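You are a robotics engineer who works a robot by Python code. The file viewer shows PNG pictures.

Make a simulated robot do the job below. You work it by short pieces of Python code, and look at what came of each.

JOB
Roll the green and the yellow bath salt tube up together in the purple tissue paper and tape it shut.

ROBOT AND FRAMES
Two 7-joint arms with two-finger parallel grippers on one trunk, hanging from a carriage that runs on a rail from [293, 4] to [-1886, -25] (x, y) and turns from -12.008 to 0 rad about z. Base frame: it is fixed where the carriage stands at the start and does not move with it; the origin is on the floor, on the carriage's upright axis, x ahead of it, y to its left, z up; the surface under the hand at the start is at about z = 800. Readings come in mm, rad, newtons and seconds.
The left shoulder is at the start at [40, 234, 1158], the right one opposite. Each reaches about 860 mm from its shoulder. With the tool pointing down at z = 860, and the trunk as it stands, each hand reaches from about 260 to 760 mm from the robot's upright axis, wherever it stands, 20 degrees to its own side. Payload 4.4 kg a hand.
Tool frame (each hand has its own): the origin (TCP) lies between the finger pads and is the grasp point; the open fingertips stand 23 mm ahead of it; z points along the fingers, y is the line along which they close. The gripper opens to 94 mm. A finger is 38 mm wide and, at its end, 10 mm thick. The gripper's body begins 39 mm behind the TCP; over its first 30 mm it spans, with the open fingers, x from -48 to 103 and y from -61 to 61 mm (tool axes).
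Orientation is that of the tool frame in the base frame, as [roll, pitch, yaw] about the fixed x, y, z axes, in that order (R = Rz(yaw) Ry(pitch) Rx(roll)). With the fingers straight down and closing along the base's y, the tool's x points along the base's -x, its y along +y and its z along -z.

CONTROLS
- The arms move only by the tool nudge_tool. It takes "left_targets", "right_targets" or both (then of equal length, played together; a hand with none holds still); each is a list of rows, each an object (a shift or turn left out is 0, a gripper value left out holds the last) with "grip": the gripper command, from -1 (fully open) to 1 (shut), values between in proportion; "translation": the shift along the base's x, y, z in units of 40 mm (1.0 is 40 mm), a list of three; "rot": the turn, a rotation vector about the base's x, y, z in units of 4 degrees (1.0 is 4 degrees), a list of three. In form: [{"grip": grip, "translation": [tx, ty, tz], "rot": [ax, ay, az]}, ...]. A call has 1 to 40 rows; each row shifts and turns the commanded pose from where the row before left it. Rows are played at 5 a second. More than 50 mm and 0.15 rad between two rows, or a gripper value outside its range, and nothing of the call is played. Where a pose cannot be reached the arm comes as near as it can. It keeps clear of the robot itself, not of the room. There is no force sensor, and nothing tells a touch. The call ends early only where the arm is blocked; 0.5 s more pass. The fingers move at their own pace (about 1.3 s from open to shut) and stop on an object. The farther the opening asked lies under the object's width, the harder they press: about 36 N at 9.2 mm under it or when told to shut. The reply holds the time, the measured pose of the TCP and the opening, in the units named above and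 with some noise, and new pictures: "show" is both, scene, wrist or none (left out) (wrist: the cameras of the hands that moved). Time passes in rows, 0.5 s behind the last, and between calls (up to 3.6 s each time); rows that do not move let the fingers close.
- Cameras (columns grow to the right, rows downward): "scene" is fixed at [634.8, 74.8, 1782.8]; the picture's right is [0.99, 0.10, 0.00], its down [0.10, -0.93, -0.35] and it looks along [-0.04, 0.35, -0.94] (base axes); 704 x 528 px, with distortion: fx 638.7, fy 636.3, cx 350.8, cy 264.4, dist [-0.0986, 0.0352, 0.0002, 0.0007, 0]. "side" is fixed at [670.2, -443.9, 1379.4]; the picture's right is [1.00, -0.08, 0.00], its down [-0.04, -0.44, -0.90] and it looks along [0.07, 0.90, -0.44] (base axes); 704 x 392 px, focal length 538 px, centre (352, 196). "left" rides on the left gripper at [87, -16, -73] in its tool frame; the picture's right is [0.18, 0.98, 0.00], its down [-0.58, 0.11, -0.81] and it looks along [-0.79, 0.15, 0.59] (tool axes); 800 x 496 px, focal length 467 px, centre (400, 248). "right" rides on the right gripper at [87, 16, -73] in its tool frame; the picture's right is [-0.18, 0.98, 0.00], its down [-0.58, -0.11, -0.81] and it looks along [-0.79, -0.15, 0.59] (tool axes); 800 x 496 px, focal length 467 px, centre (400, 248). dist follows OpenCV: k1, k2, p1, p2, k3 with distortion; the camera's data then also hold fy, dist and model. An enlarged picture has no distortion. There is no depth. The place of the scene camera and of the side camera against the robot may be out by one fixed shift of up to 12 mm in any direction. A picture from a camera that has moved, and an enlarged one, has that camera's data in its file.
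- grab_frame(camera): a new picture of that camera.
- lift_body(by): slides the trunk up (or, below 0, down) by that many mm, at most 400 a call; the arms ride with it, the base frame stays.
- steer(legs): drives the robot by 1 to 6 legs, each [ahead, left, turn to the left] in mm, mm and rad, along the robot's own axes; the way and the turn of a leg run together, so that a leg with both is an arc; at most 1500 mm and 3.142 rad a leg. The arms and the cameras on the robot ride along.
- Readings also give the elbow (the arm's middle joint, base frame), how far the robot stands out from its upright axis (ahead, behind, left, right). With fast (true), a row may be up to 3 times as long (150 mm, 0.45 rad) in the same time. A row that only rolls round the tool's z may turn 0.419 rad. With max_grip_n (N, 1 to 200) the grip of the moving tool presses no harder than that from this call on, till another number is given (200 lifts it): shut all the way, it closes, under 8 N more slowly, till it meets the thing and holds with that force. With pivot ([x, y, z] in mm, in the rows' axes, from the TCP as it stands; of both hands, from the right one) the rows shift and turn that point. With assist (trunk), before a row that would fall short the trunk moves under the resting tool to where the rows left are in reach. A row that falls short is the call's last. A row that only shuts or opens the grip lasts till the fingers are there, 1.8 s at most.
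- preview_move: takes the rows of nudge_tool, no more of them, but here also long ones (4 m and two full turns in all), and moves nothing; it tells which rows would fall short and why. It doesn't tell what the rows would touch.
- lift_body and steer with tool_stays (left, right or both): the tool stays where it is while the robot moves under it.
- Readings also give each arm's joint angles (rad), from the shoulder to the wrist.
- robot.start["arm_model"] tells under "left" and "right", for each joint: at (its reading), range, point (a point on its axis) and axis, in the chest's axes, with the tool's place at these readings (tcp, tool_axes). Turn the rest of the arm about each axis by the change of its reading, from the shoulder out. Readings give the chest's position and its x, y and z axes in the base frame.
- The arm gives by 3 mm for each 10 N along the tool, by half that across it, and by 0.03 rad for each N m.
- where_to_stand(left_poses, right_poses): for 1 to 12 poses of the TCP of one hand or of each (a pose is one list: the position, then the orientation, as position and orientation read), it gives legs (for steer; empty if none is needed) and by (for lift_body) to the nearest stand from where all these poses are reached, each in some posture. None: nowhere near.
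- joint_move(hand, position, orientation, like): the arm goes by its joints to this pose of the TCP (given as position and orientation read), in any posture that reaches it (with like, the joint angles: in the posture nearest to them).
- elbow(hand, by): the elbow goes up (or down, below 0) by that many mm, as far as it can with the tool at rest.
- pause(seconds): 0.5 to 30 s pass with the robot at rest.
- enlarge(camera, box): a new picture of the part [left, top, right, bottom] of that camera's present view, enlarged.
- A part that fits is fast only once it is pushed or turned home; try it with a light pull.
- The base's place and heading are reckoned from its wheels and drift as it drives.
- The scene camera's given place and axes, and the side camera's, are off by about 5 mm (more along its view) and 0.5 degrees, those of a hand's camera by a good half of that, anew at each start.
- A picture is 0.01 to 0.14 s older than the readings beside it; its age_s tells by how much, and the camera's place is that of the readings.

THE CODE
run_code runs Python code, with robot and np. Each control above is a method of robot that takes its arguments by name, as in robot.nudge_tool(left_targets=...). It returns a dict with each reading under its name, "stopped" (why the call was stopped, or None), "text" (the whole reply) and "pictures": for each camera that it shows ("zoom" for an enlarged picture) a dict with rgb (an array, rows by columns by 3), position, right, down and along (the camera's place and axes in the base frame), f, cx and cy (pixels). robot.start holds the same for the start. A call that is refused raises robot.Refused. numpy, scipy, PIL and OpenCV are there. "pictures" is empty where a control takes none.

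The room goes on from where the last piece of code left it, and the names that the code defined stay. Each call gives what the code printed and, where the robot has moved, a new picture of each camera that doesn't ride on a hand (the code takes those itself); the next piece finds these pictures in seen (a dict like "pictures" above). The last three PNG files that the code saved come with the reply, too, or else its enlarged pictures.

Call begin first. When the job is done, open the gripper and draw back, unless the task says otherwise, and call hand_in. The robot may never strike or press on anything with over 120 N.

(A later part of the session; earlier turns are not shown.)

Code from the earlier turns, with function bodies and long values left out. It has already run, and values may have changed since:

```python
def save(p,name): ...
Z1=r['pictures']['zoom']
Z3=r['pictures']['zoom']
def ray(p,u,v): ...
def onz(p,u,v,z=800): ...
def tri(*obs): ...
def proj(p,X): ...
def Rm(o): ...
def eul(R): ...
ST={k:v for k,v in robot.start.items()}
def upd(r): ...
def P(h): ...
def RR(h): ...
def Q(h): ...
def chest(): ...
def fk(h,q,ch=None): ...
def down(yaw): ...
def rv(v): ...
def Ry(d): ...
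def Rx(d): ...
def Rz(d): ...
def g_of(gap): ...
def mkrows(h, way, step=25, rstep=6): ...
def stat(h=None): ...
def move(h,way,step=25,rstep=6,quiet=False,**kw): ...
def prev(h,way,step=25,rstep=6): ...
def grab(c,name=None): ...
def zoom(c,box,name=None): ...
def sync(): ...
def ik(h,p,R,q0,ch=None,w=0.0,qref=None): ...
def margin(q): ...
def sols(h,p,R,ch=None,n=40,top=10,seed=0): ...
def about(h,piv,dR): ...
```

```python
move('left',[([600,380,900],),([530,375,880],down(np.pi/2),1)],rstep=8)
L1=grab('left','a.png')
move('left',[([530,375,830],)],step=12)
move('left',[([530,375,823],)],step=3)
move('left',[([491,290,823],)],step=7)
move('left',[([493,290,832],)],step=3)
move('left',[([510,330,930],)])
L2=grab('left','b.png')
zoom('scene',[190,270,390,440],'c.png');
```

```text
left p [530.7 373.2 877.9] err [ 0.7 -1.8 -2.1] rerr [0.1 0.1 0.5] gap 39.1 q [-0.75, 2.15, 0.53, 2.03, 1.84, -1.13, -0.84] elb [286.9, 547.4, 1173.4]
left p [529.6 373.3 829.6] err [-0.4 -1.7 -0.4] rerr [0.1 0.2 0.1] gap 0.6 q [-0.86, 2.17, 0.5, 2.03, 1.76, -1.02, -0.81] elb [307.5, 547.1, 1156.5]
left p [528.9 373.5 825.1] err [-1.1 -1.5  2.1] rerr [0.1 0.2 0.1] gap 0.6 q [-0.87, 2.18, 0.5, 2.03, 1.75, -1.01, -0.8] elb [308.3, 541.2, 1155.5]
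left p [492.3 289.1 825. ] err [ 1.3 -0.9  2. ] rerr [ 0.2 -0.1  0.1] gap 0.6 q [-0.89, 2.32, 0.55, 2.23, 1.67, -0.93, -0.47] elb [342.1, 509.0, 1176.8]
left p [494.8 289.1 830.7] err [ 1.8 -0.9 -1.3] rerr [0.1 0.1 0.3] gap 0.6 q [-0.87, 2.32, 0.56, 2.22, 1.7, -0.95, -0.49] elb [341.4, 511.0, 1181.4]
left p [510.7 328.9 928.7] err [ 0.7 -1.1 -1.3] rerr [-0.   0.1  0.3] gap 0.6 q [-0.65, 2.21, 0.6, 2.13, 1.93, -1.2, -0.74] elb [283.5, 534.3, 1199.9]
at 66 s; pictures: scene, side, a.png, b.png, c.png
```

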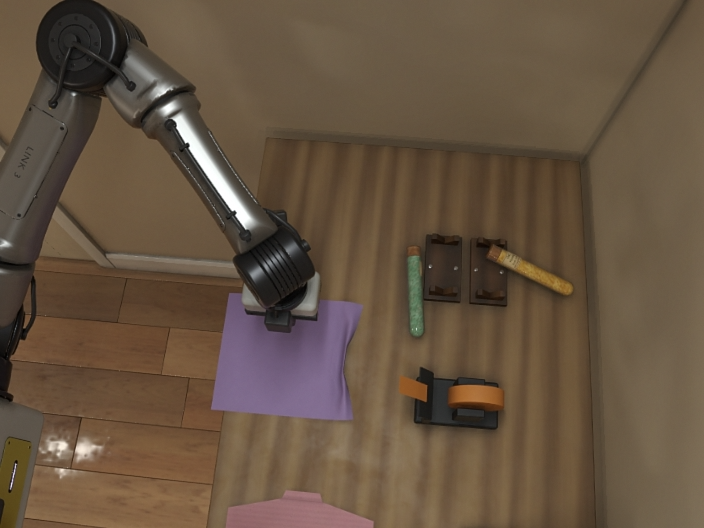

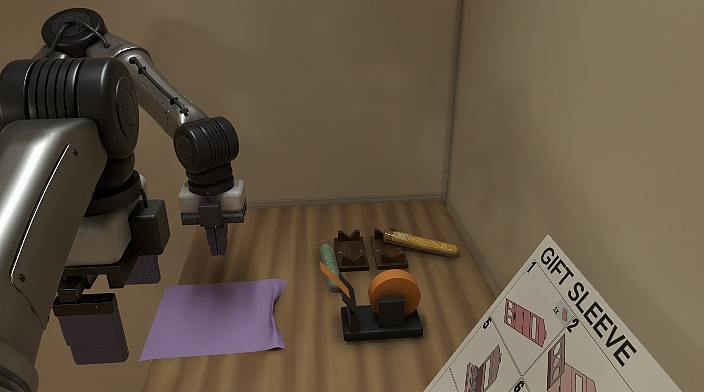

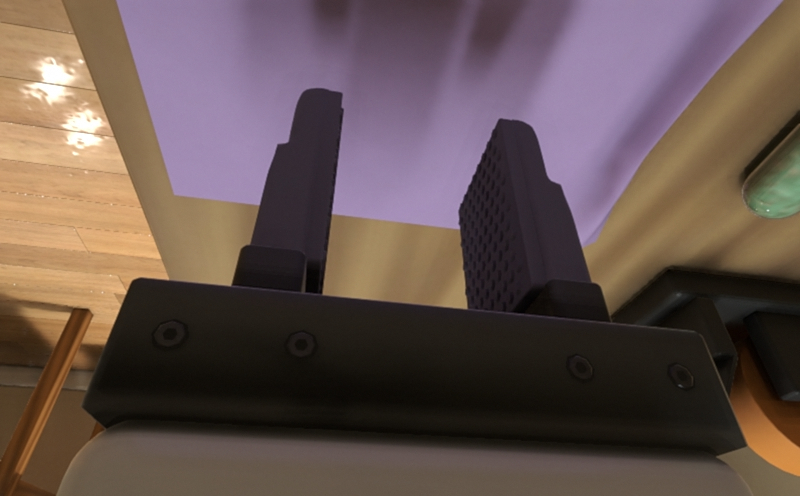

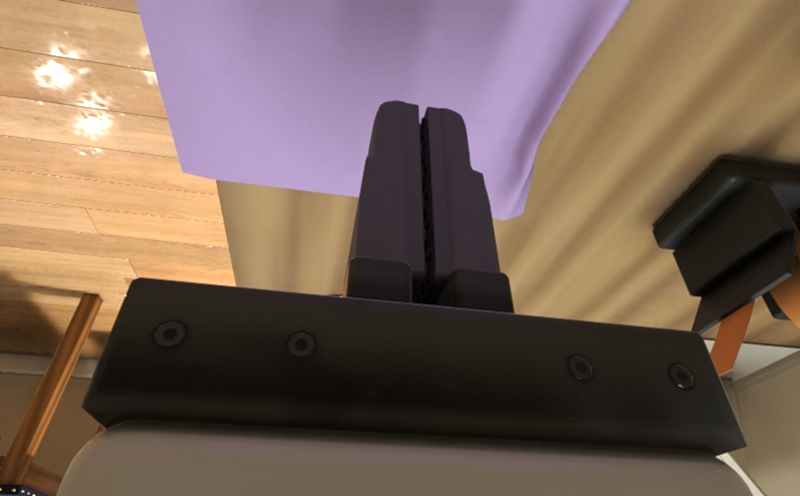

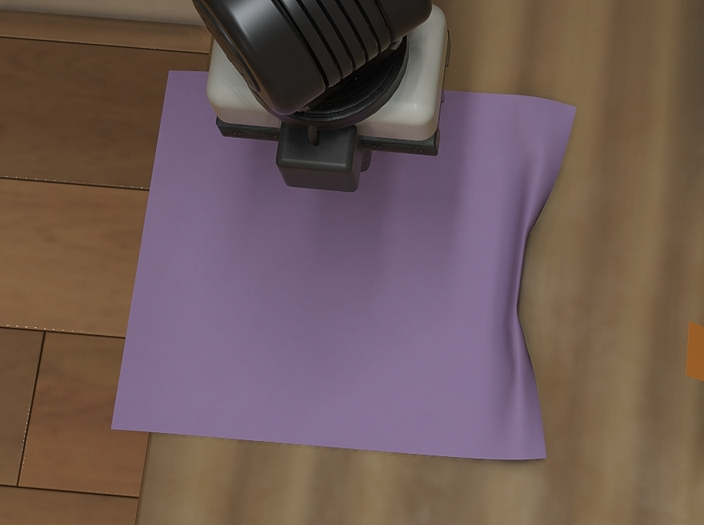

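```python
print('paper',onz(L2,182,171,798),onz(L2,217,179,801),onz(L2,523,213,801),onz(L2,135,0,798))
r=upd(robot.steer(legs=[[60,0,0]],tool_stays='right'));sync();print(r['stopped'],ST['chest position'],ST['stands out'])
move('left',[([690,470,930],down(np.pi/2),g_of(50))]);print(ST['stands out'])
L1=grab('left','a.png')
move('left',[([700,400,880],)])
L2=grab('left','b.png')
```

```text
paper [400.7 195.7 798. ] [421.7 195.9 801. ] [615.7 201.8 801. ] [399.2 298.2 798. ]
None [159.3, 2.1, 1028.3] [479.0, 94.0, 609.0, 458.0]
left p [690.6 469.6 930.9] err [ 0.6 -0.4  0.9] rerr [-0.1  0.3  0.1] gap 49.6 q [-0.85, 2.23, 0.62, 1.5, 2.03, -1.29, -1.29] elb [376.5, 530.5, 1167.7]
[599.0, 94.0, 598.0, 458.0]
left p [700.8 399.7 879.3] err [ 0.8 -0.3 -0.7] rerr [0.1 0.2 0.1] gap 49.6 q [-0.96, 2.34, 0.64, 1.59, 2.02, -1.14, -1.12] elb [414.8, 505.8, 1165.3]
at 71 s; pictures: scene, side, a.png, b.png
```

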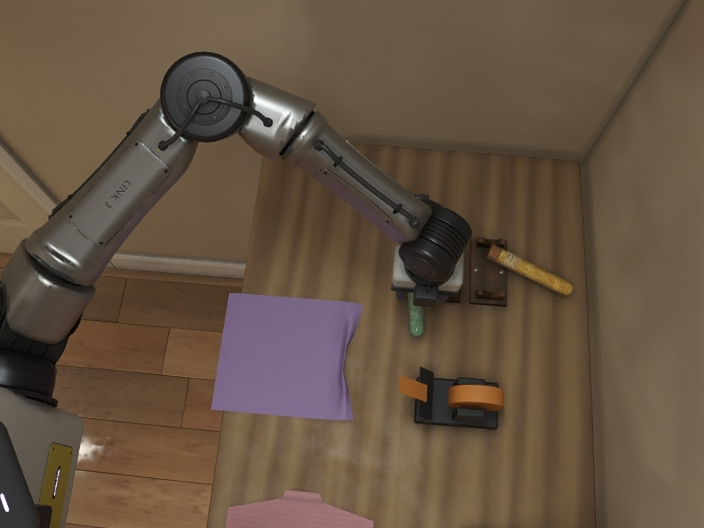

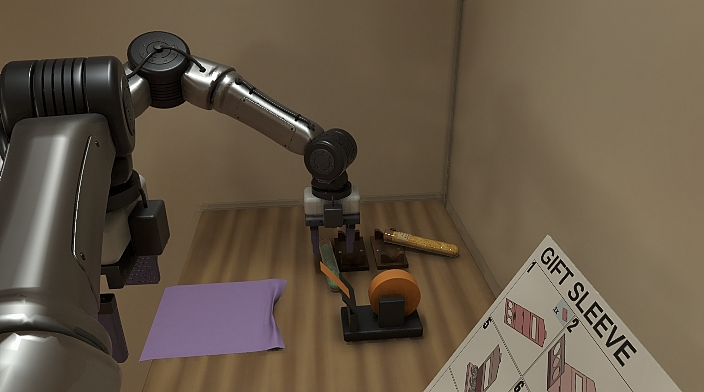

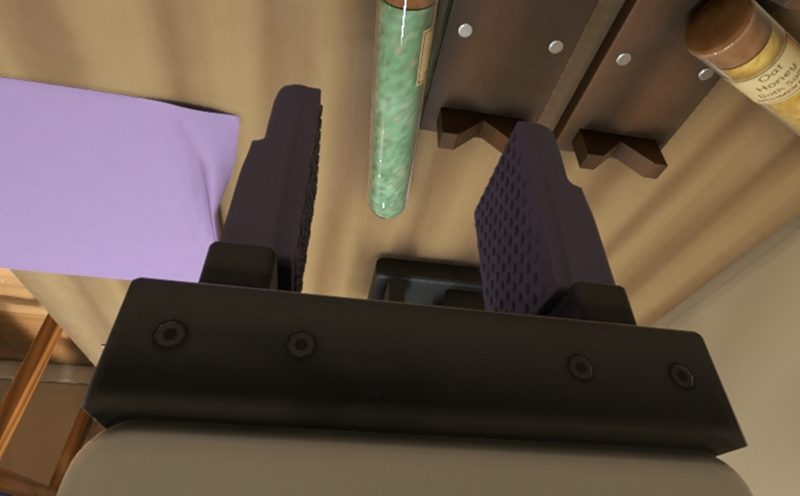

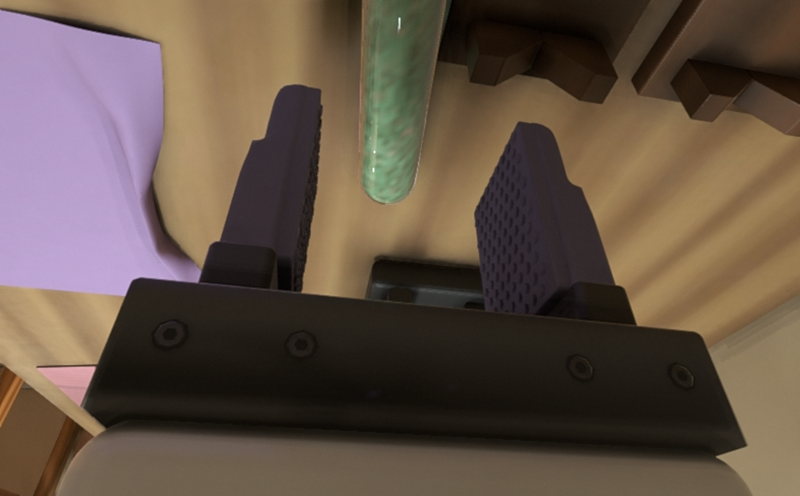

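```python
print(onz(L2,404,0,812.5),onz(L2,388,177,812.5),onz(L1,407,0,812.5),onz(L1,388,200,812.5))
print('dia',onz(L2,362,0,812.5),onz(L2,446,0,812.5))
print('tri end',tri((L1,388,200),(L2,388,177),(Z1,118,411),(Z3,211,208)))
print('cradle corner',onz(L1,421,128,812),onz(L1,448,0,812),tri((L1,556,149),(L2,636,93)))
print('V top',tri((L1,440,148),(L2,470,82)))
print('paper corners',onz(L1,239,117,801),onz(L2,160,43,801), onz(L1,0,77,801))
print('yellow cap',tri((L1,718,22),(Z1,346,163),(Z3,350,72)))
print('screws',[onz(L1,*uv,812) for uv in[(465,30),(556,47),(623,60)]],[onz(Z1,*uv,812) for uv in[(160,210),(241,216),(304,221)]],[onz(Z3,*uv,812) for uv in[(225,118),(286,114),(332,111)]])
```

```text
[695.7 419.5 812.5] [703.1 347.4 812.5] [691.9 466.5 812.5] [704.  348.  812.5]
dia [683.6 417.2 812.5] [707.7 421.9 812.5]
tri end (array([705.9, 346.7, 814.5]), [3.1, 3.5, 8.1, 5.7])
cradle corner [711.7 404.6 812. ] [708.1 469.3 812. ] (array([793.7, 393. , 795.9]), [1.4, 1.4])
V top (array([720.4, 404.2, 824.2]), [0.9, 0.9])
paper corners [617.5 384.6 801. ] [617.7 384.3 801. ] [504.  387.1 801. ]
yellow cap (array([814. , 485.2, 829.1]), [5.6, 6.8, 5.6])
screws [array([718.5, 458.7, 812. ]), array([759.6, 458.8, 812. ]), array([791.6, 458.7, 812. ])] [array([726.2, 451. , 812. ]), array([768.3, 452. , 812. ]), array([801. , 452.5, 812. ])] [array([721.6, 468.5, 812. ]), array([765.3, 470.2, 812. ]), array([798.4, 471.6, 812. ])]
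at 71 s; pictures: none, as the robot has not moved
```

```python
Rg=down(np.radians(95.6))
move('left',[([701.3,369,860],Rg,g_of(46))])
move('left',[([701.3,369,828],)],step=10)
L1=grab('left','a.png')
move('left',[(None,None,1)],max_grip_n=18);upd(robot.pause(seconds=0.7));stat('left')
L2=grab('left','b.png')
```

```text
left p [703.1 368.9 857.8] err [ 1.8 -0.1 -2.2] rerr [-0.   0.2 -0.1] gap 45.6 q [-1.0, 2.39, 0.63, 1.62, 2.01, -1.08, -0.96] elb [433.8, 488.4, 1161.1]
left p [701.9 368.7 827. ] err [ 0.6 -0.3 -1. ] rerr [-0.   0.1 -0.3] gap 45.6 q [-1.05, 2.4, 0.62, 1.61, 1.99, -1.02, -0.95] elb [441.9, 483.7, 1150.1]
left p [700.7 368.7 827.9] err [-0.6 -0.3 -0.1] rerr [ 0.2 -0.1  0.1] gap 24.4 q [-1.05, 2.4, 0.62, 1.62, 1.98, -1.02, -0.93] elb [441.4, 489.4, 1148.8]
left p [700.7 368.7 827.9] err [-0.6 -0.3 -0.1] rerr [ 0.1 -0.   0.1] gap 24.4 q [-1.05, 2.4, 0.62, 1.62, 1.98, -1.02, -0.94] elb [441.4, 489.4, 1148.8]
at 76 s; pictures: scene, side, a.png, b.png
```

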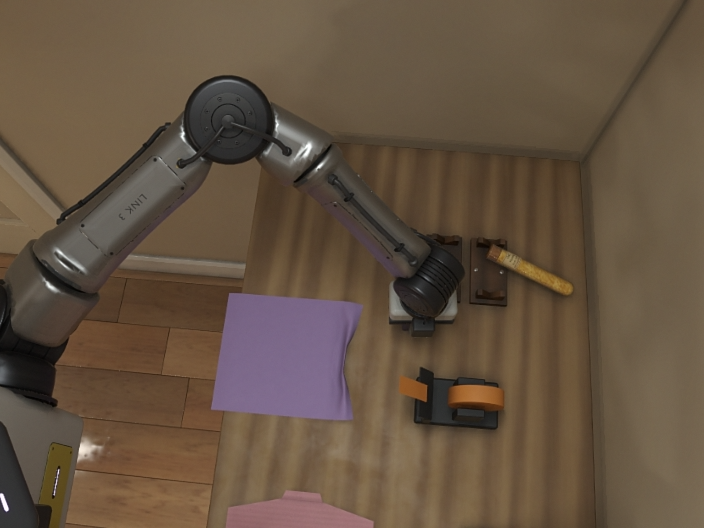

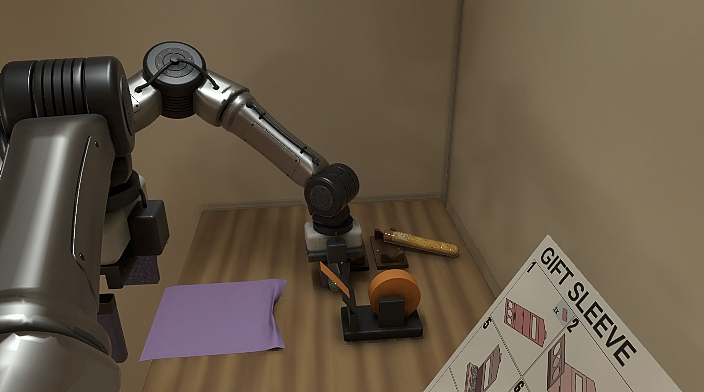

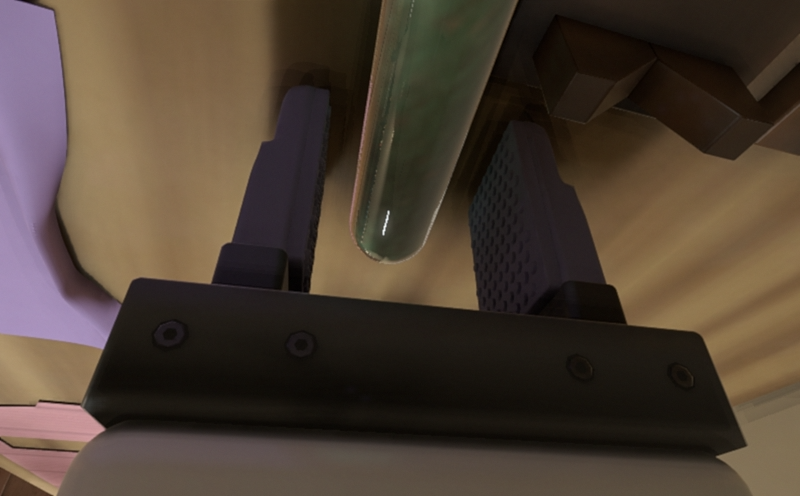

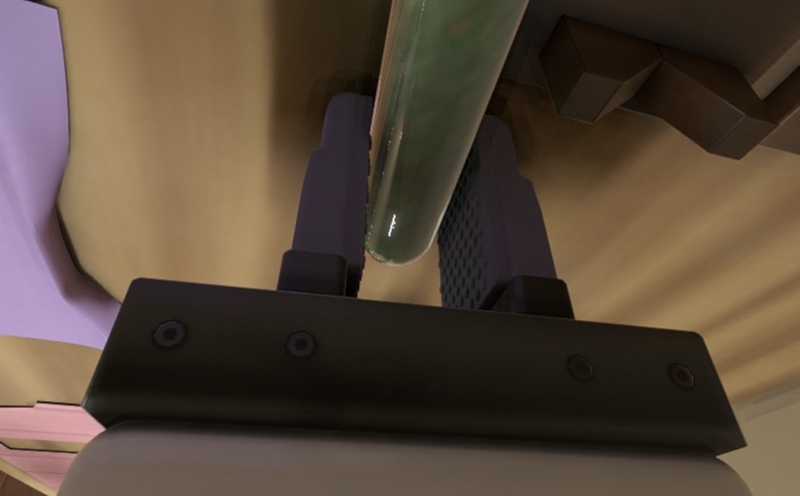

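```python
move('left',[([700,369,870],)],step=12)
L1=grab('left','a.png')
move('left',[([590,340,870],),([489,249,860],down(np.radians(90.5)))],step=18)
move('left',[([489,249,838],)],step=8)
L2=grab('left','b.png')
zoom('side',[120,200,320,380],'c.png');
```

```text
left p [699.7 368.4 870.1] err [-0.3 -0.6  0.1] rerr [ 0.  -0.1 -0.1] gap 24.4 q [-0.97, 2.38, 0.64, 1.63, 2.01, -1.09, -0.95] elb [429.2, 490.9, 1166.0]
left p [490.1 247.8 861.2] err [ 1.1 -1.2  1.2] rerr [0.2 0.  0.1] gap 24.4 q [-0.75, 2.38, 0.55, 2.45, 1.69, -0.92, -0.26] elb [391.5, 491.6, 1215.9]
left p [490.4 248.2 837.8] err [ 1.4 -0.8 -0.2] rerr [ 0.2 -0.1  0.1] gap 24.4 q [-0.81, 2.4, 0.53, 2.44, 1.61, -0.88, -0.2] elb [404.6, 489.9, 1209.5]
at 82 s; pictures: scene, side, a.png, b.png, c.png
```

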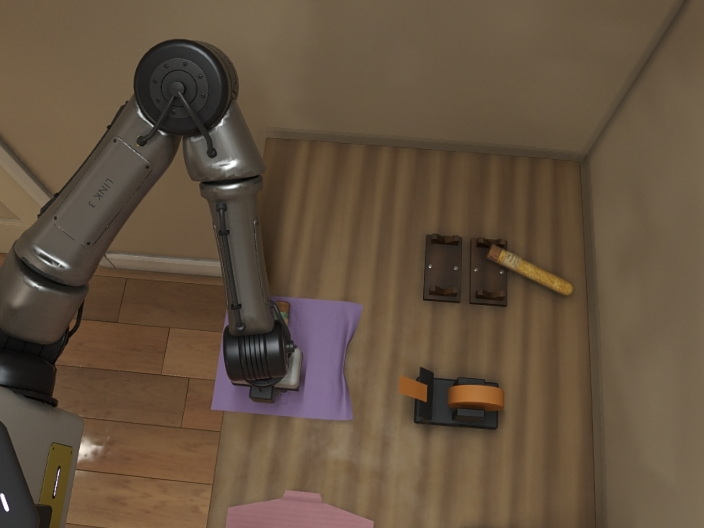

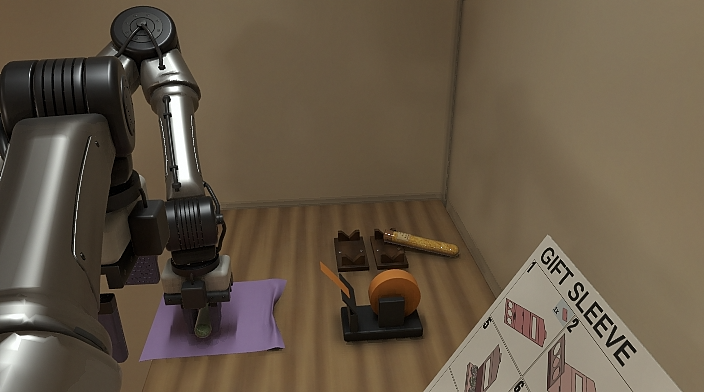

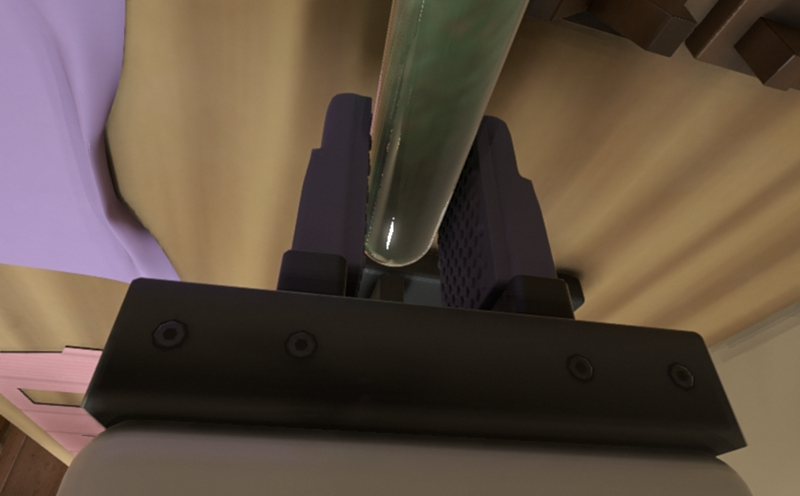

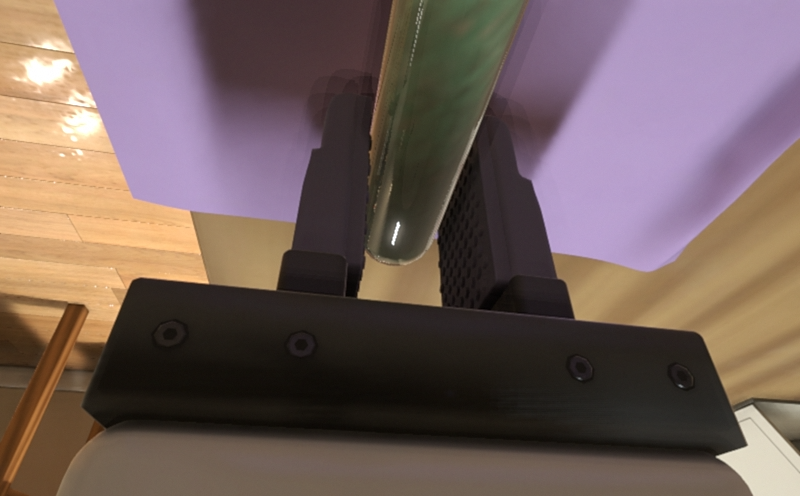

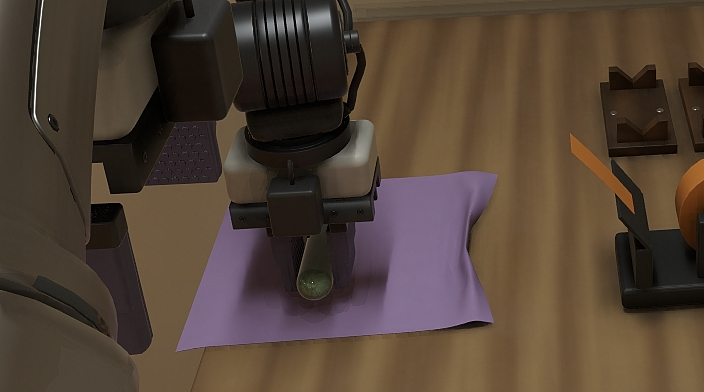

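```python
move('left',[([490,249,832],)],step=3)
move('left',[([490,249,829.5],)],step=2)
move('left',[(None,None,g_of(30))]);robot.pause(seconds=1)
L1=grab('left','a.png')
move('left',[(None,None,g_of(44))]);robot.pause(seconds=2)
L2=grab('left','b.png')
robot.pause(seconds=4)
L3=grab('left','c.png')
```

```text
left p [489.9 249.3 831.8] err [-0.1  0.3 -0.2] rerr [0.2 0.  0.2] gap 24.4 q [-0.83, 2.4, 0.53, 2.44, 1.59, -0.87, -0.19] elb [413.5, 488.3, 1203.6]
left p [491.9 249.5 829.8] err [1.9 0.5 0.3] rerr [ 0.2 -0.1  0.2] gap 24.4 q [-0.83, 2.4, 0.52, 2.44, 1.58, -0.87, -0.19] elb [410.8, 486.2, 1201.8]
left p [491.8 249.4 829.6] err [1.8 0.4 0.1] rerr [ 0.2 -0.1  0.2] gap 30.2 q [-0.83, 2.4, 0.53, 2.44, 1.58, -0.87, -0.19] elb [410.8, 486.2, 1201.8]
left p [491.8 249.4 829.5] err [1.8 0.4 0. ] rerr [0.2 0.  0.1] gap 44.4 q [-0.83, 2.4, 0.53, 2.44, 1.58, -0.87, -0.19] elb [410.8, 486.2, 1201.8]
at 92 s; pictures: scene, side, a.png, b.png, c.png
```

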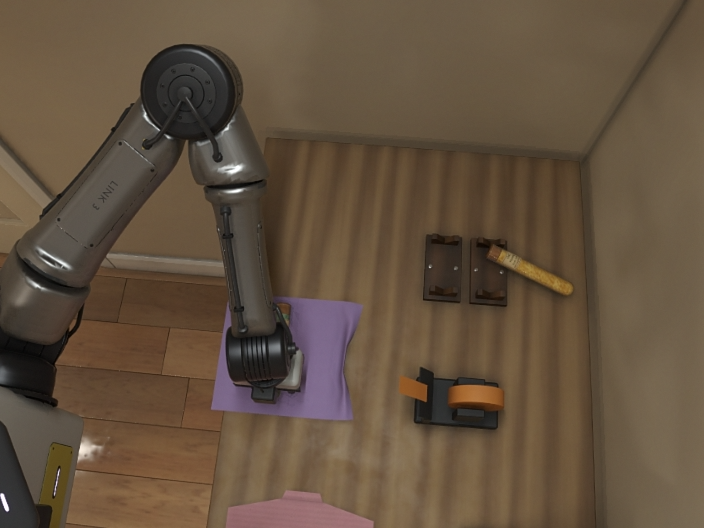

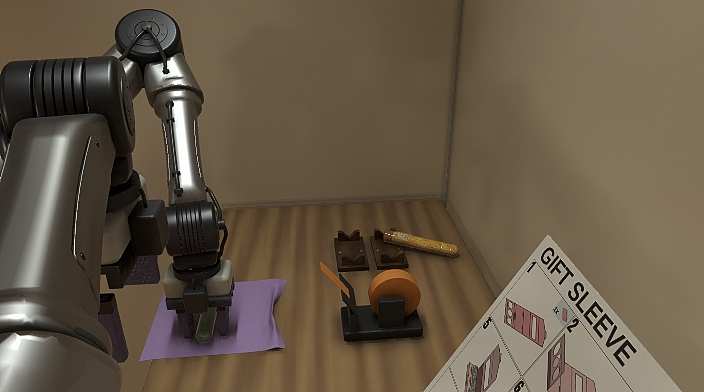

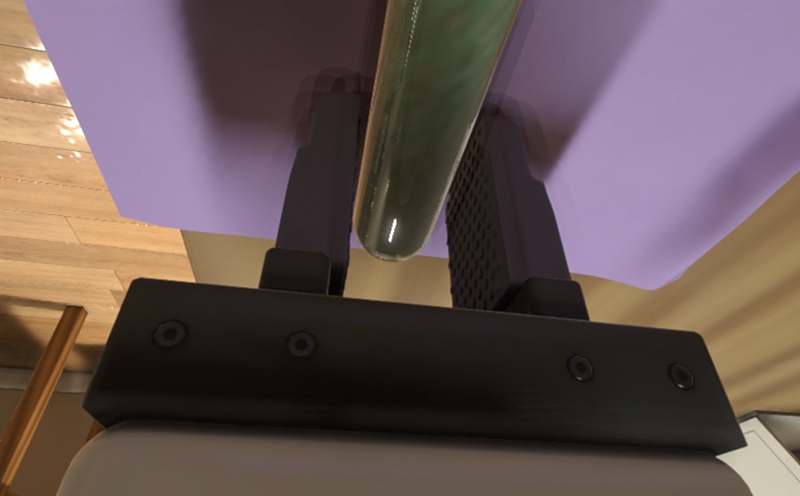

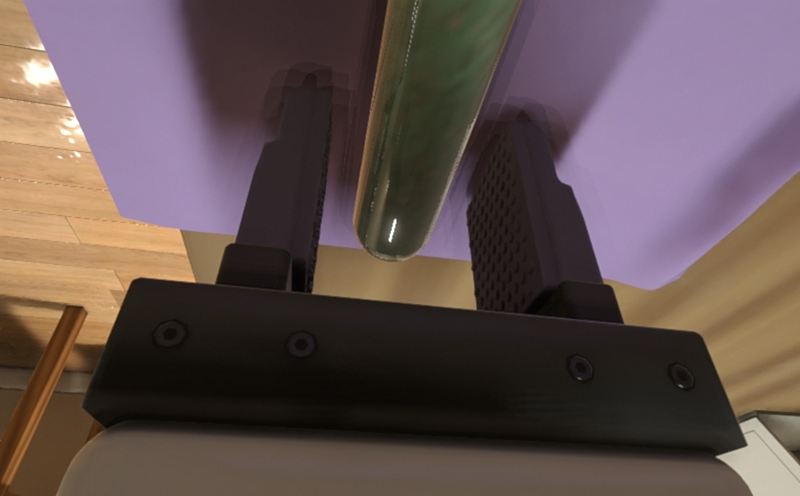

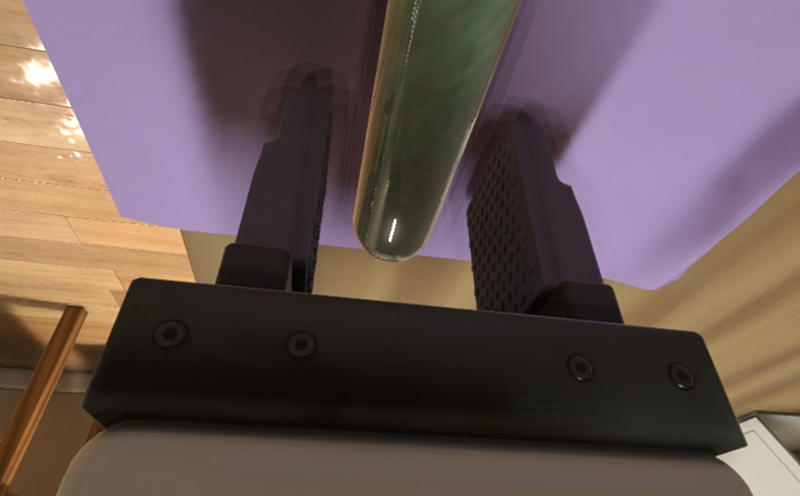

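```python
move('left',[([490,249,880],)],step=10)
move('left',[([600,400,950],)])
Za=zoom('scene',[190,270,390,440],'a.png')
r=upd(robot.steer(legs=[[95,0,0]]));sync();print(r['stopped'],ST['chest position'],ST['stands out'])
prev('left',[([850,465,930],down(np.radians(160)),g_of(50))])
move('left',[([850,465,930],down(np.radians(160)),g_of(50))]);print(ST['stands out'])
L1=grab('left','b.png')
```

```text
left p [491.1 248.8 878.9] err [ 1.1 -0.2 -1.1] rerr [ 0.2 -0.1  0.1] gap 44.4 q [-0.7, 2.36, 0.58, 2.44, 1.76, -0.96, -0.3] elb [379.1, 496.3, 1223.9]
left p [600.9 399.9 950. ] err [ 0.9 -0.1  0. ] rerr [0.1 0.  0.1] gap 44.4 q [-0.59, 2.15, 0.51, 1.93, 1.98, -1.27, -0.99] elb [320.5, 548.3, 1195.8]
None [253.7, 3.2, 1029.2] [511.0, 94.0, 622.0, 458.0]
every row is in reach
left p [851.1 465.2 929. ] err [ 1.1  0.2 -1. ] rerr [-0.2 -0.1 -0.1] gap 50.4 q [-0.96, 2.46, 0.52, 1.2, 2.28, -1.23, -0.25] elb [535.6, 470.6, 1178.7]
[665.0, 94.0, 539.0, 458.0]
at 100 s; pictures: scene, side, a.png, b.png
```

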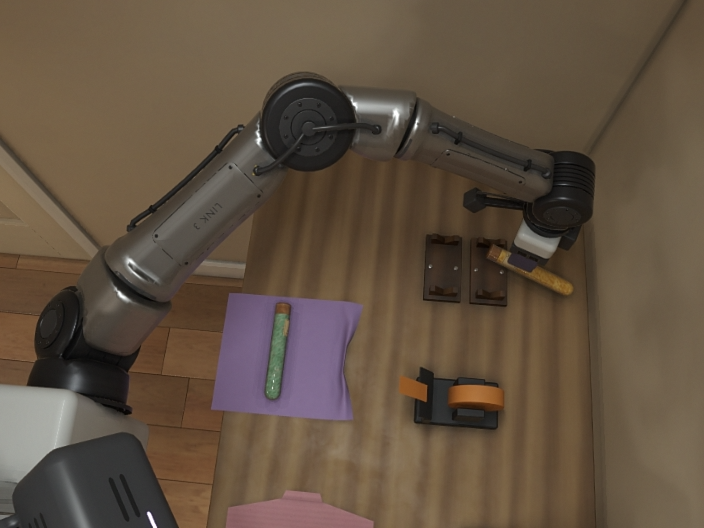

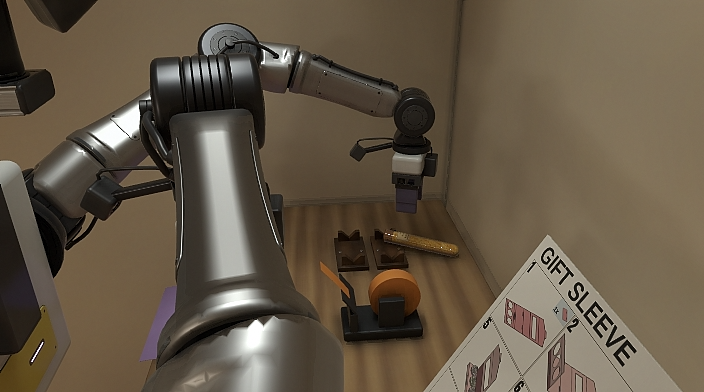

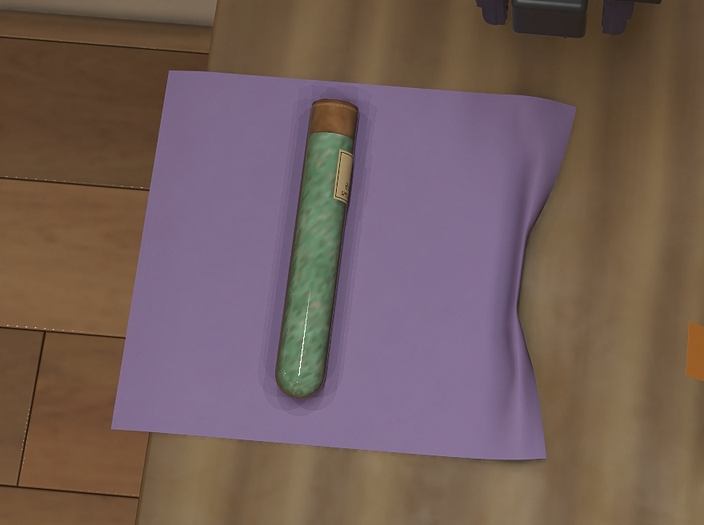

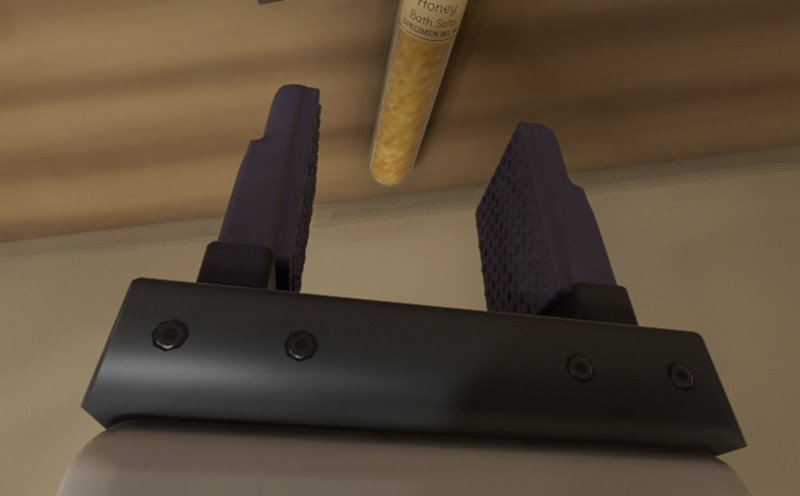

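```python
print('green',onz(Za,335,108,814.3),onz(Za,299,374,814.3),'paper edges',onz(Za,335,81,801),onz(Za,299,443,801),onz(Za,112,429,797),onz(Za,169,70,797))
move('left',[([790,450,930],)])
L2=grab('left','a.png')
Zy=zoom('left',[380,0,640,260],'b.png')
```

```text
green [498.3 359.5 814.3] [499.7 221.  814.3] paper edges [494.3 378.3 801. ] [502.9 189.2 801. ] [408.2 187.  797. ] [404.5 376.6 797. ]
left p [791.6 450.  929.4] err [ 1.6  0.  -0.6] rerr [-0.1 -0.1 -0.3] gap 50.4 q [-0.78, 2.37, 0.42, 1.51, 2.2, -1.15, -0.11] elb [488.5, 497.0, 1210.9]
at 101 s; pictures: scene, side, a.png, b.png
```

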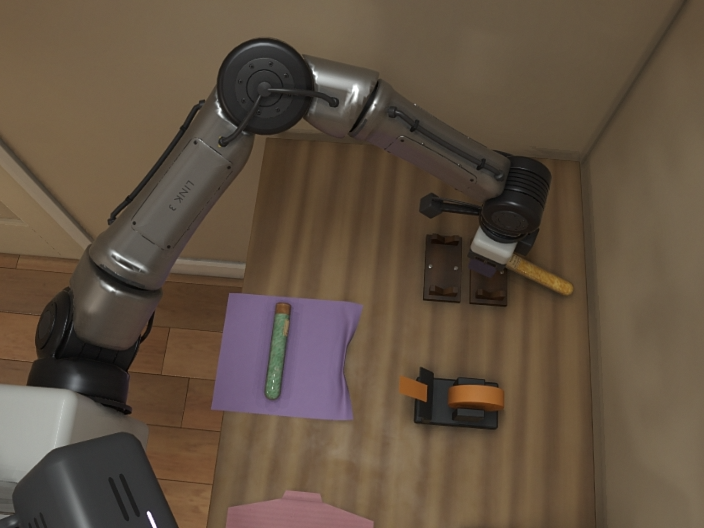

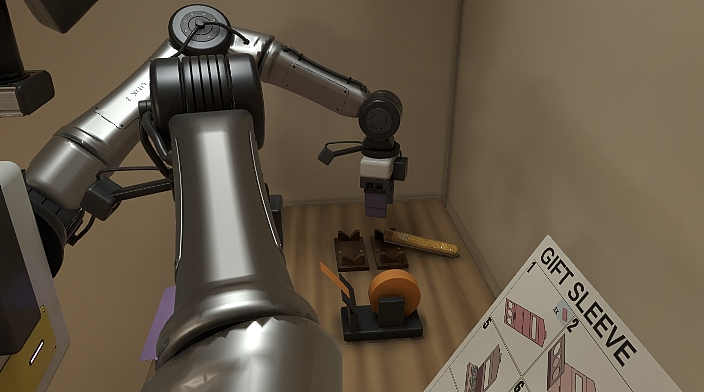

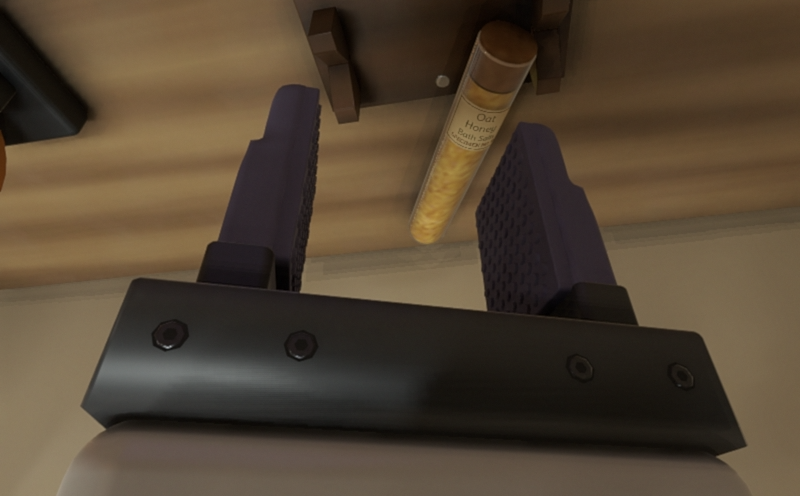

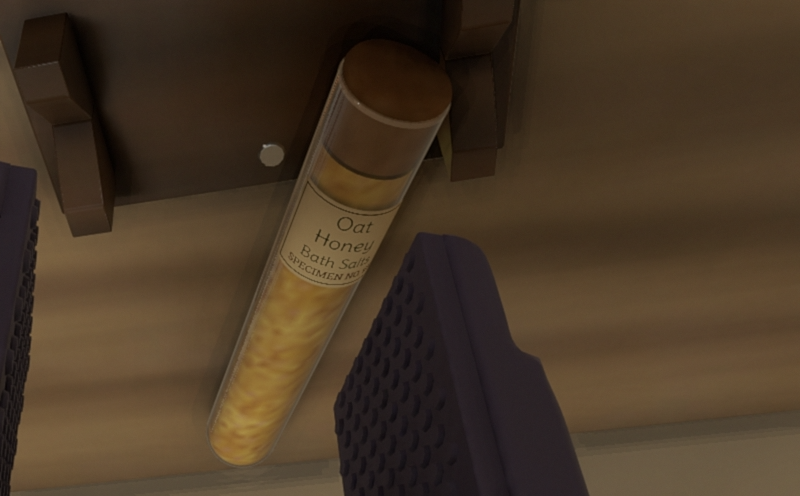

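```python
def shifted(p,d):
    q=dict(p);q['position']=np.array(p['position'])+np.array(d);return q
Z1c=shifted(Z1,[-8.5,7,0]);Z3c=shifted(Z3,[-5,-11.5,0])
cap=tri((Zy,396,83),(Z1c,347,163),(Z3c,351,71));end=tri((Zy,240,434),(L1,391,164),(Z1c,590,281),(Z3c,543,113))
print(cap,end,onz(Zy,240,434,812.3),onz(L1,391,164,812.3))
d=cap[0]-end[0];print(np.linalg.norm(d),np.degrees(np.arctan2(d[1],d[0])),np.degrees(np.arcsin(d[2]/np.linalg.norm(d))))
print('base edge',onz(Zy,115,204,812),onz(Zy,430,160,812), onz(L1,258,3,824))
print('wall',onz(L1,310,222),onz(L1,700,168),onz(L1,10,252))
```

```text
(array([810.8, 488.4, 827.6]), [0.5, 0.6, 0.2]) (array([940.9, 442.5, 811.8]), [1.6, 2.2, 1.2, 2.1]) [940.4 441.  812.3] [938.8 444.7 812.3]
138.79234955113648 160.57914349574762 6.536136371540401
base edge [842.1 421.  812. ] [842.2 499.6 812. ] [839.1 412.5 824. ]
wall [994.1 378.4 800. ] [983.1 621.7 800. ] [991.9 147.2 800. ]
at 101 s; pictures: none, as the robot has not moved
```

```python
ux=d/np.linalg.norm(d);uy=np.cross([0,0,-1],ux);uy/=np.linalg.norm(uy);uz=np.cross(ux,uy)
Ryel=np.c_[ux,uy,uz];print(np.round(Ryel,2).tolist())
gp=cap[0]-83.5*ux-15.5*uz;print(gp)
prev('left',[(gp-50*uz,Ryel),(gp,)])
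move('left',[(gp-50*uz,Ryel,g_of(46))])
move('left',[(gp-20*uz,)],step=10)
L1=grab('left','a.png')
```

```text
[[-0.94, 0.33, -0.11], [0.33, 0.94, 0.04], [0.11, 0.0, -0.99]]
[890.7 460.2 833.5]
left hand would fall short: row 5, 6, 7 (row 5: joint 1, 2 at its end (1 is at the shoulder); short by 16.0 mm and 0.017 rad; another posture of the arm reaches the last pose; with assist the robot looks for a place from which the rows are in reach)
left p [883.4 457.7 885.7] err [-12.7  -0.6   2.5] rerr [-0.1 -0.8 -0.2] gap 46.2 q [-1.15, 2.57, 0.57, 0.96, 2.3, -1.32, -0.3] elb [583.4, 438.3, 1133.4]
left p [880.  458.2 867.4] err [-12.9  -1.3  14. ] rerr [-0.1 -0.8 -0.2] gap 46.2 q [-1.17, 2.56, 0.57, 1.0, 2.29, -1.28, -0.29] elb [585.7, 443.9, 1130.8]
at 103 s; pictures: scene, side, a.png
```

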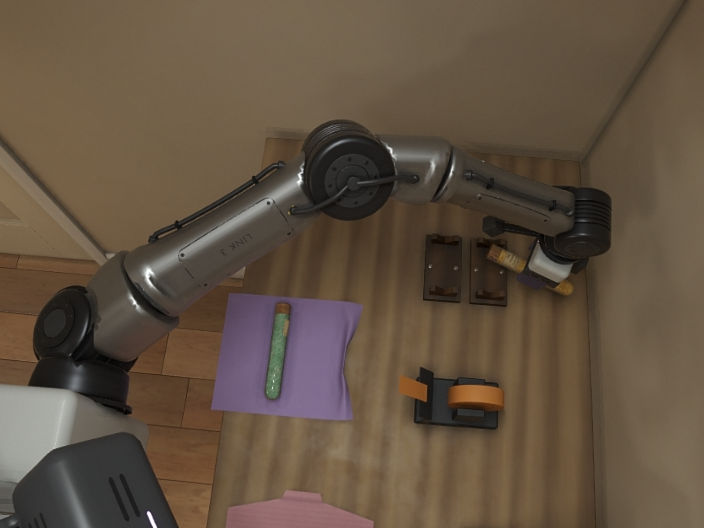

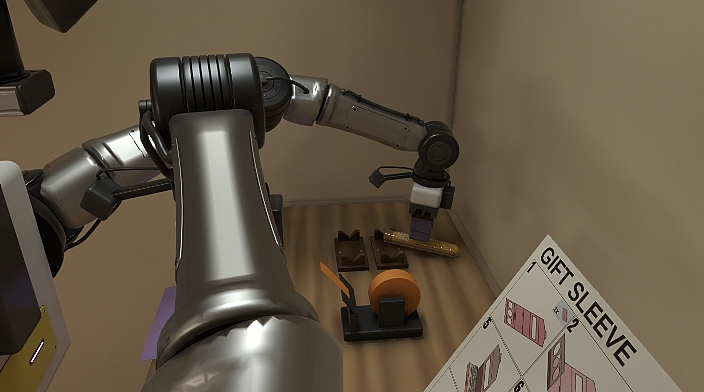

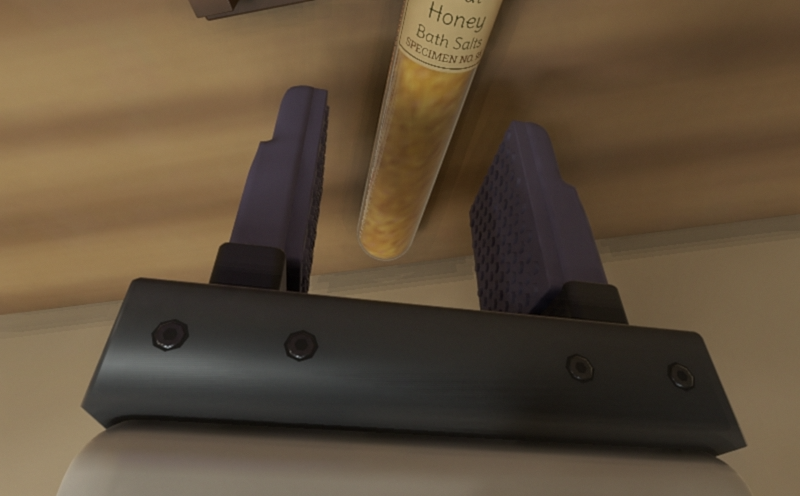

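```python
print(ST['text'][:400])
p0=P('left')
r=upd(robot.nudge_tool(left_targets=[{'translation':[-0.4,0.1,0.5]}]*2));print(P('left')-p0,r['stopped'])
sync()
_move=move
def move(h,way,step=25,rstep=6,quiet=False,check=True,**kw):
    if check:
        rows=mkrows(h,way,step,rstep)[0]
        if len(rows)>40: rows=mkrows(h,way,60,20)[0]
        t=robot.preview_move(**{h+'_targets':rows})['text']
        if 'every row is in reach' not in t:
            print(t);raise RuntimeError('out of reach')
    return _move(h,way,step,rstep,quiet,**kw)
r=upd(robot.lift_body(by=-80,tool_stays='both'));print(r['stopped'],ST['chest position'],ST['stands out']);sync();stat()
prev('left',[(gp-50*uz,Ryel),(gp,)])
```

```text
t: 103.1
left_position: [880.0, 458.2, 867.4]
left_orientation: [3.138, -0.101, 2.799]
left_finger_gap: 46.2
left_joint angles: [-1.166, 2.557, 0.569, 0.995, 2.286, -1.283, -0.29]
left_elbow: [585.7, 443.9, 1130.8]
left hand out of reach, approached as far as the arm can: row 3 (row 3: joint 1, 2 at its end (1 is at the shoulder); short by 11.0 mm and 0.0 rad)
right_position: [595.4, -58.1, 1098.7
[-32.    7.   41.6] None
None [253.3, 3.4, 949.3] [671.0, 94.0, 523.0, 445.0]
left p [848.  465.6 909.5] err [0. 0. 0.] rerr [0. 0. 0.] gap 46.2 q [-0.91, 2.51, 0.53, 1.1, 2.29, -1.45, -0.28] elb [539.6, 457.6, 1119.2]
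right p [ 593.9  -59.2 1097.8] err [0. 0. 0.] rerr [0. 0. 0.] gap 93.9 q [2.05, 0.45, -1.16, 1.9, -0.91, 1.95, -1.42] elb [610.0, -358.2, 1121.5]
left hand would fall short: row 5 (row 5: joint 1, 2 at its end (1 is at the shoulder); short by 13.0 mm and 0.0 rad; another posture of the arm reaches the last pose; with assist the robot looks for a place from which the rows are in reach)
at 106 s; pictures: scene, side
```

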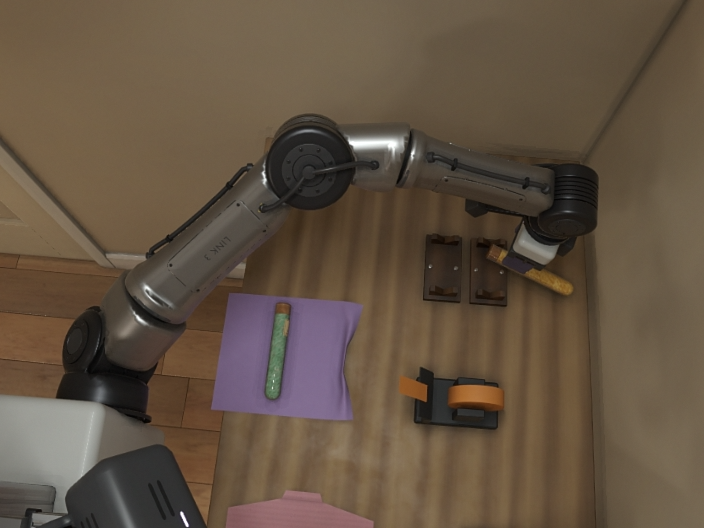

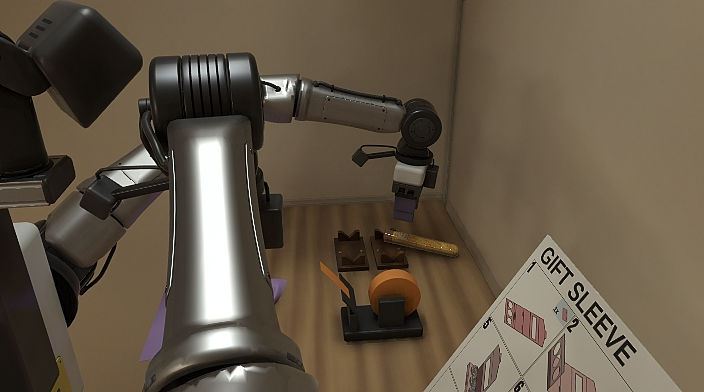

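```python
r=upd(robot.steer(legs=[[0,0,-0.16]],tool_stays='both'));print(r['stopped'],ST['chest position'],ST['robot x, y, heading'],ST['stands out']);sync();stat()
prev('left',[(gp-50*uz,Ryel),(gp,)])
move('left',[(gp-50*uz,Ryel,g_of(46))])
move('left',[(gp-20*uz,)],step=10)
L1=grab('left','a.png')
print(onz(L1,391,235,812.3))
```

```text
None [253.4, 3.3, 949.3] [255.3, 5.4, -0.126] [591.0, 94.0, 600.0, 385.0]
left p [848.6 466.3 909.1] err [0. 0. 0.] rerr [0. 0. 0.] gap 46.2 q [-0.71, 2.28, 0.4, 1.28, 2.18, -1.44, -0.19] elb [542.3, 485.1, 1123.3]
right p [ 594.4  -59.7 1097.5] err [0. 0. 0.] rerr [0. 0. 0.] gap 93.9 q [2.03, 0.3, -1.15, 1.8, -0.97, 1.95, -1.54] elb [576.9, -354.4, 1121.7]
every row is in reach
left p [896.3 459.  881. ] err [ 0.2  0.7 -2.2] rerr [ 0.3  0.  -0.2] gap 46.2 q [-0.92, 2.38, 0.48, 1.05, 2.25, -1.45, -0.27] elb [592.4, 445.6, 1097.5]
left p [892.8 459.  853.3] err [-0.1 -0.5 -0.1] rerr [ 0.4  0.1 -0.2] gap 46.2 q [-0.95, 2.36, 0.47, 1.09, 2.23, -1.39, -0.26] elb [591.1, 453.9, 1088.3]
[938.  449.2 812.3]
at 110 s; pictures: scene, side, a.png
```

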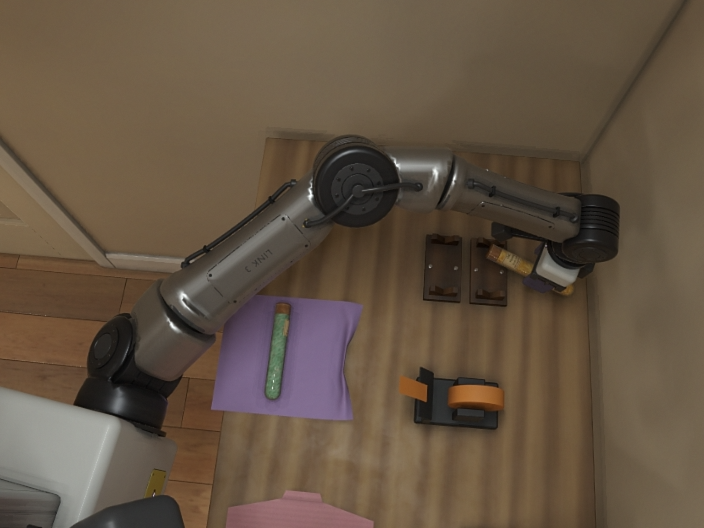

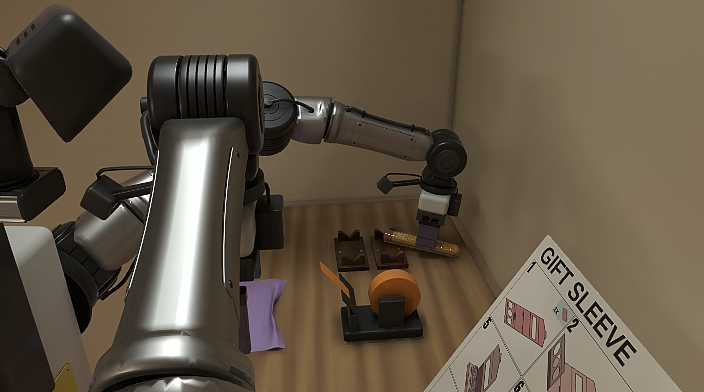

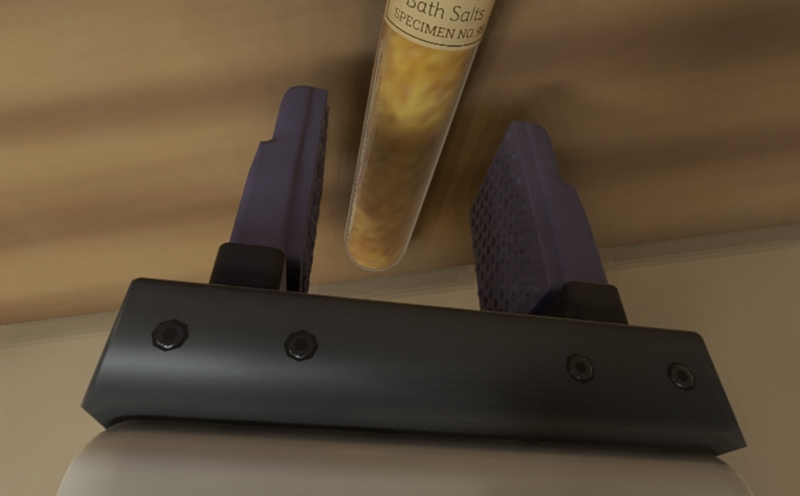

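```python
def tool_pt(h,pic,u,v,zt):
    o,dv=ray(pic,u,v);R=RR(h);o=R.T@(o-P(h));dv=R.T@dv
    return o+dv*(zt-o[2])/dv[2]
print('ref green',tool_pt('left',L1,460,0,15.5),tool_pt('left',L1,399,232,15.5))
a=tool_pt('left',L1,441,0,35.5);b=tool_pt('left',L1,376,243,35.5);print(a,b)
```

```text
ref green [47.2  2.3 15.5] [-23.    3.8  15.5]
[37.3  2.3 35.5] [-56.5   1.   35.5]
at 110 s; pictures: none, as the robot has not moved
```

```python
gp2=gp-1.0*uy
move('left',[(gp2,Rz(-1)@Ryel)],step=7)
move('left',[(None,None,1)],max_grip_n=18);upd(robot.pause(seconds=0.7));stat('left')
L1=grab('left','a.png')
move('left',[(gp2+[0,0,50],)],step=10)
move('left',[([800,440,920],down(np.radians(140)))],step=15)
L2=grab('left','b.png')
```

```text
left p [889.6 457.4 832.9] err [-0.8 -1.9 -0.6] rerr [ 0.1  0.1 -0.2] gap 46.2 q [-0.97, 2.34, 0.47, 1.12, 2.22, -1.35, -0.26] elb [591.9, 459.4, 1080.6]
left p [890.2 459.3 833.2] err [-0.2  0.  -0.3] rerr [ 0.1  0.1 -0.2] gap 24.3 q [-0.97, 2.35, 0.47, 1.12, 2.22, -1.35, -0.26] elb [595.3, 456.8, 1078.0]
left p [890.2 459.3 833.2] err [-0.2  0.  -0.3] rerr [ 0.1  0.1 -0.2] gap 24.3 q [-0.97, 2.35, 0.47, 1.12, 2.22, -1.35, -0.26] elb [595.3, 456.8, 1078.0]
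left p [890.7 458.5 884.5] err [ 0.3 -0.8  1. ] rerr [ 0.2 -0.1 -0.2] gap 9.4 q [-0.9, 2.36, 0.48, 1.09, 2.22, -1.45, -0.27] elb [583.6, 453.6, 1101.0]
left p [800.9 437.6 920. ] err [ 0.9 -2.4  0. ] rerr [ 0.1 -0.3  0. ] gap 0.0 q [-0.5, 2.13, 0.41, 1.59, 2.06, -1.41, -0.35] elb [484.5, 526.0, 1117.0]
at 117 s; pictures: scene, side, a.png, b.png
```

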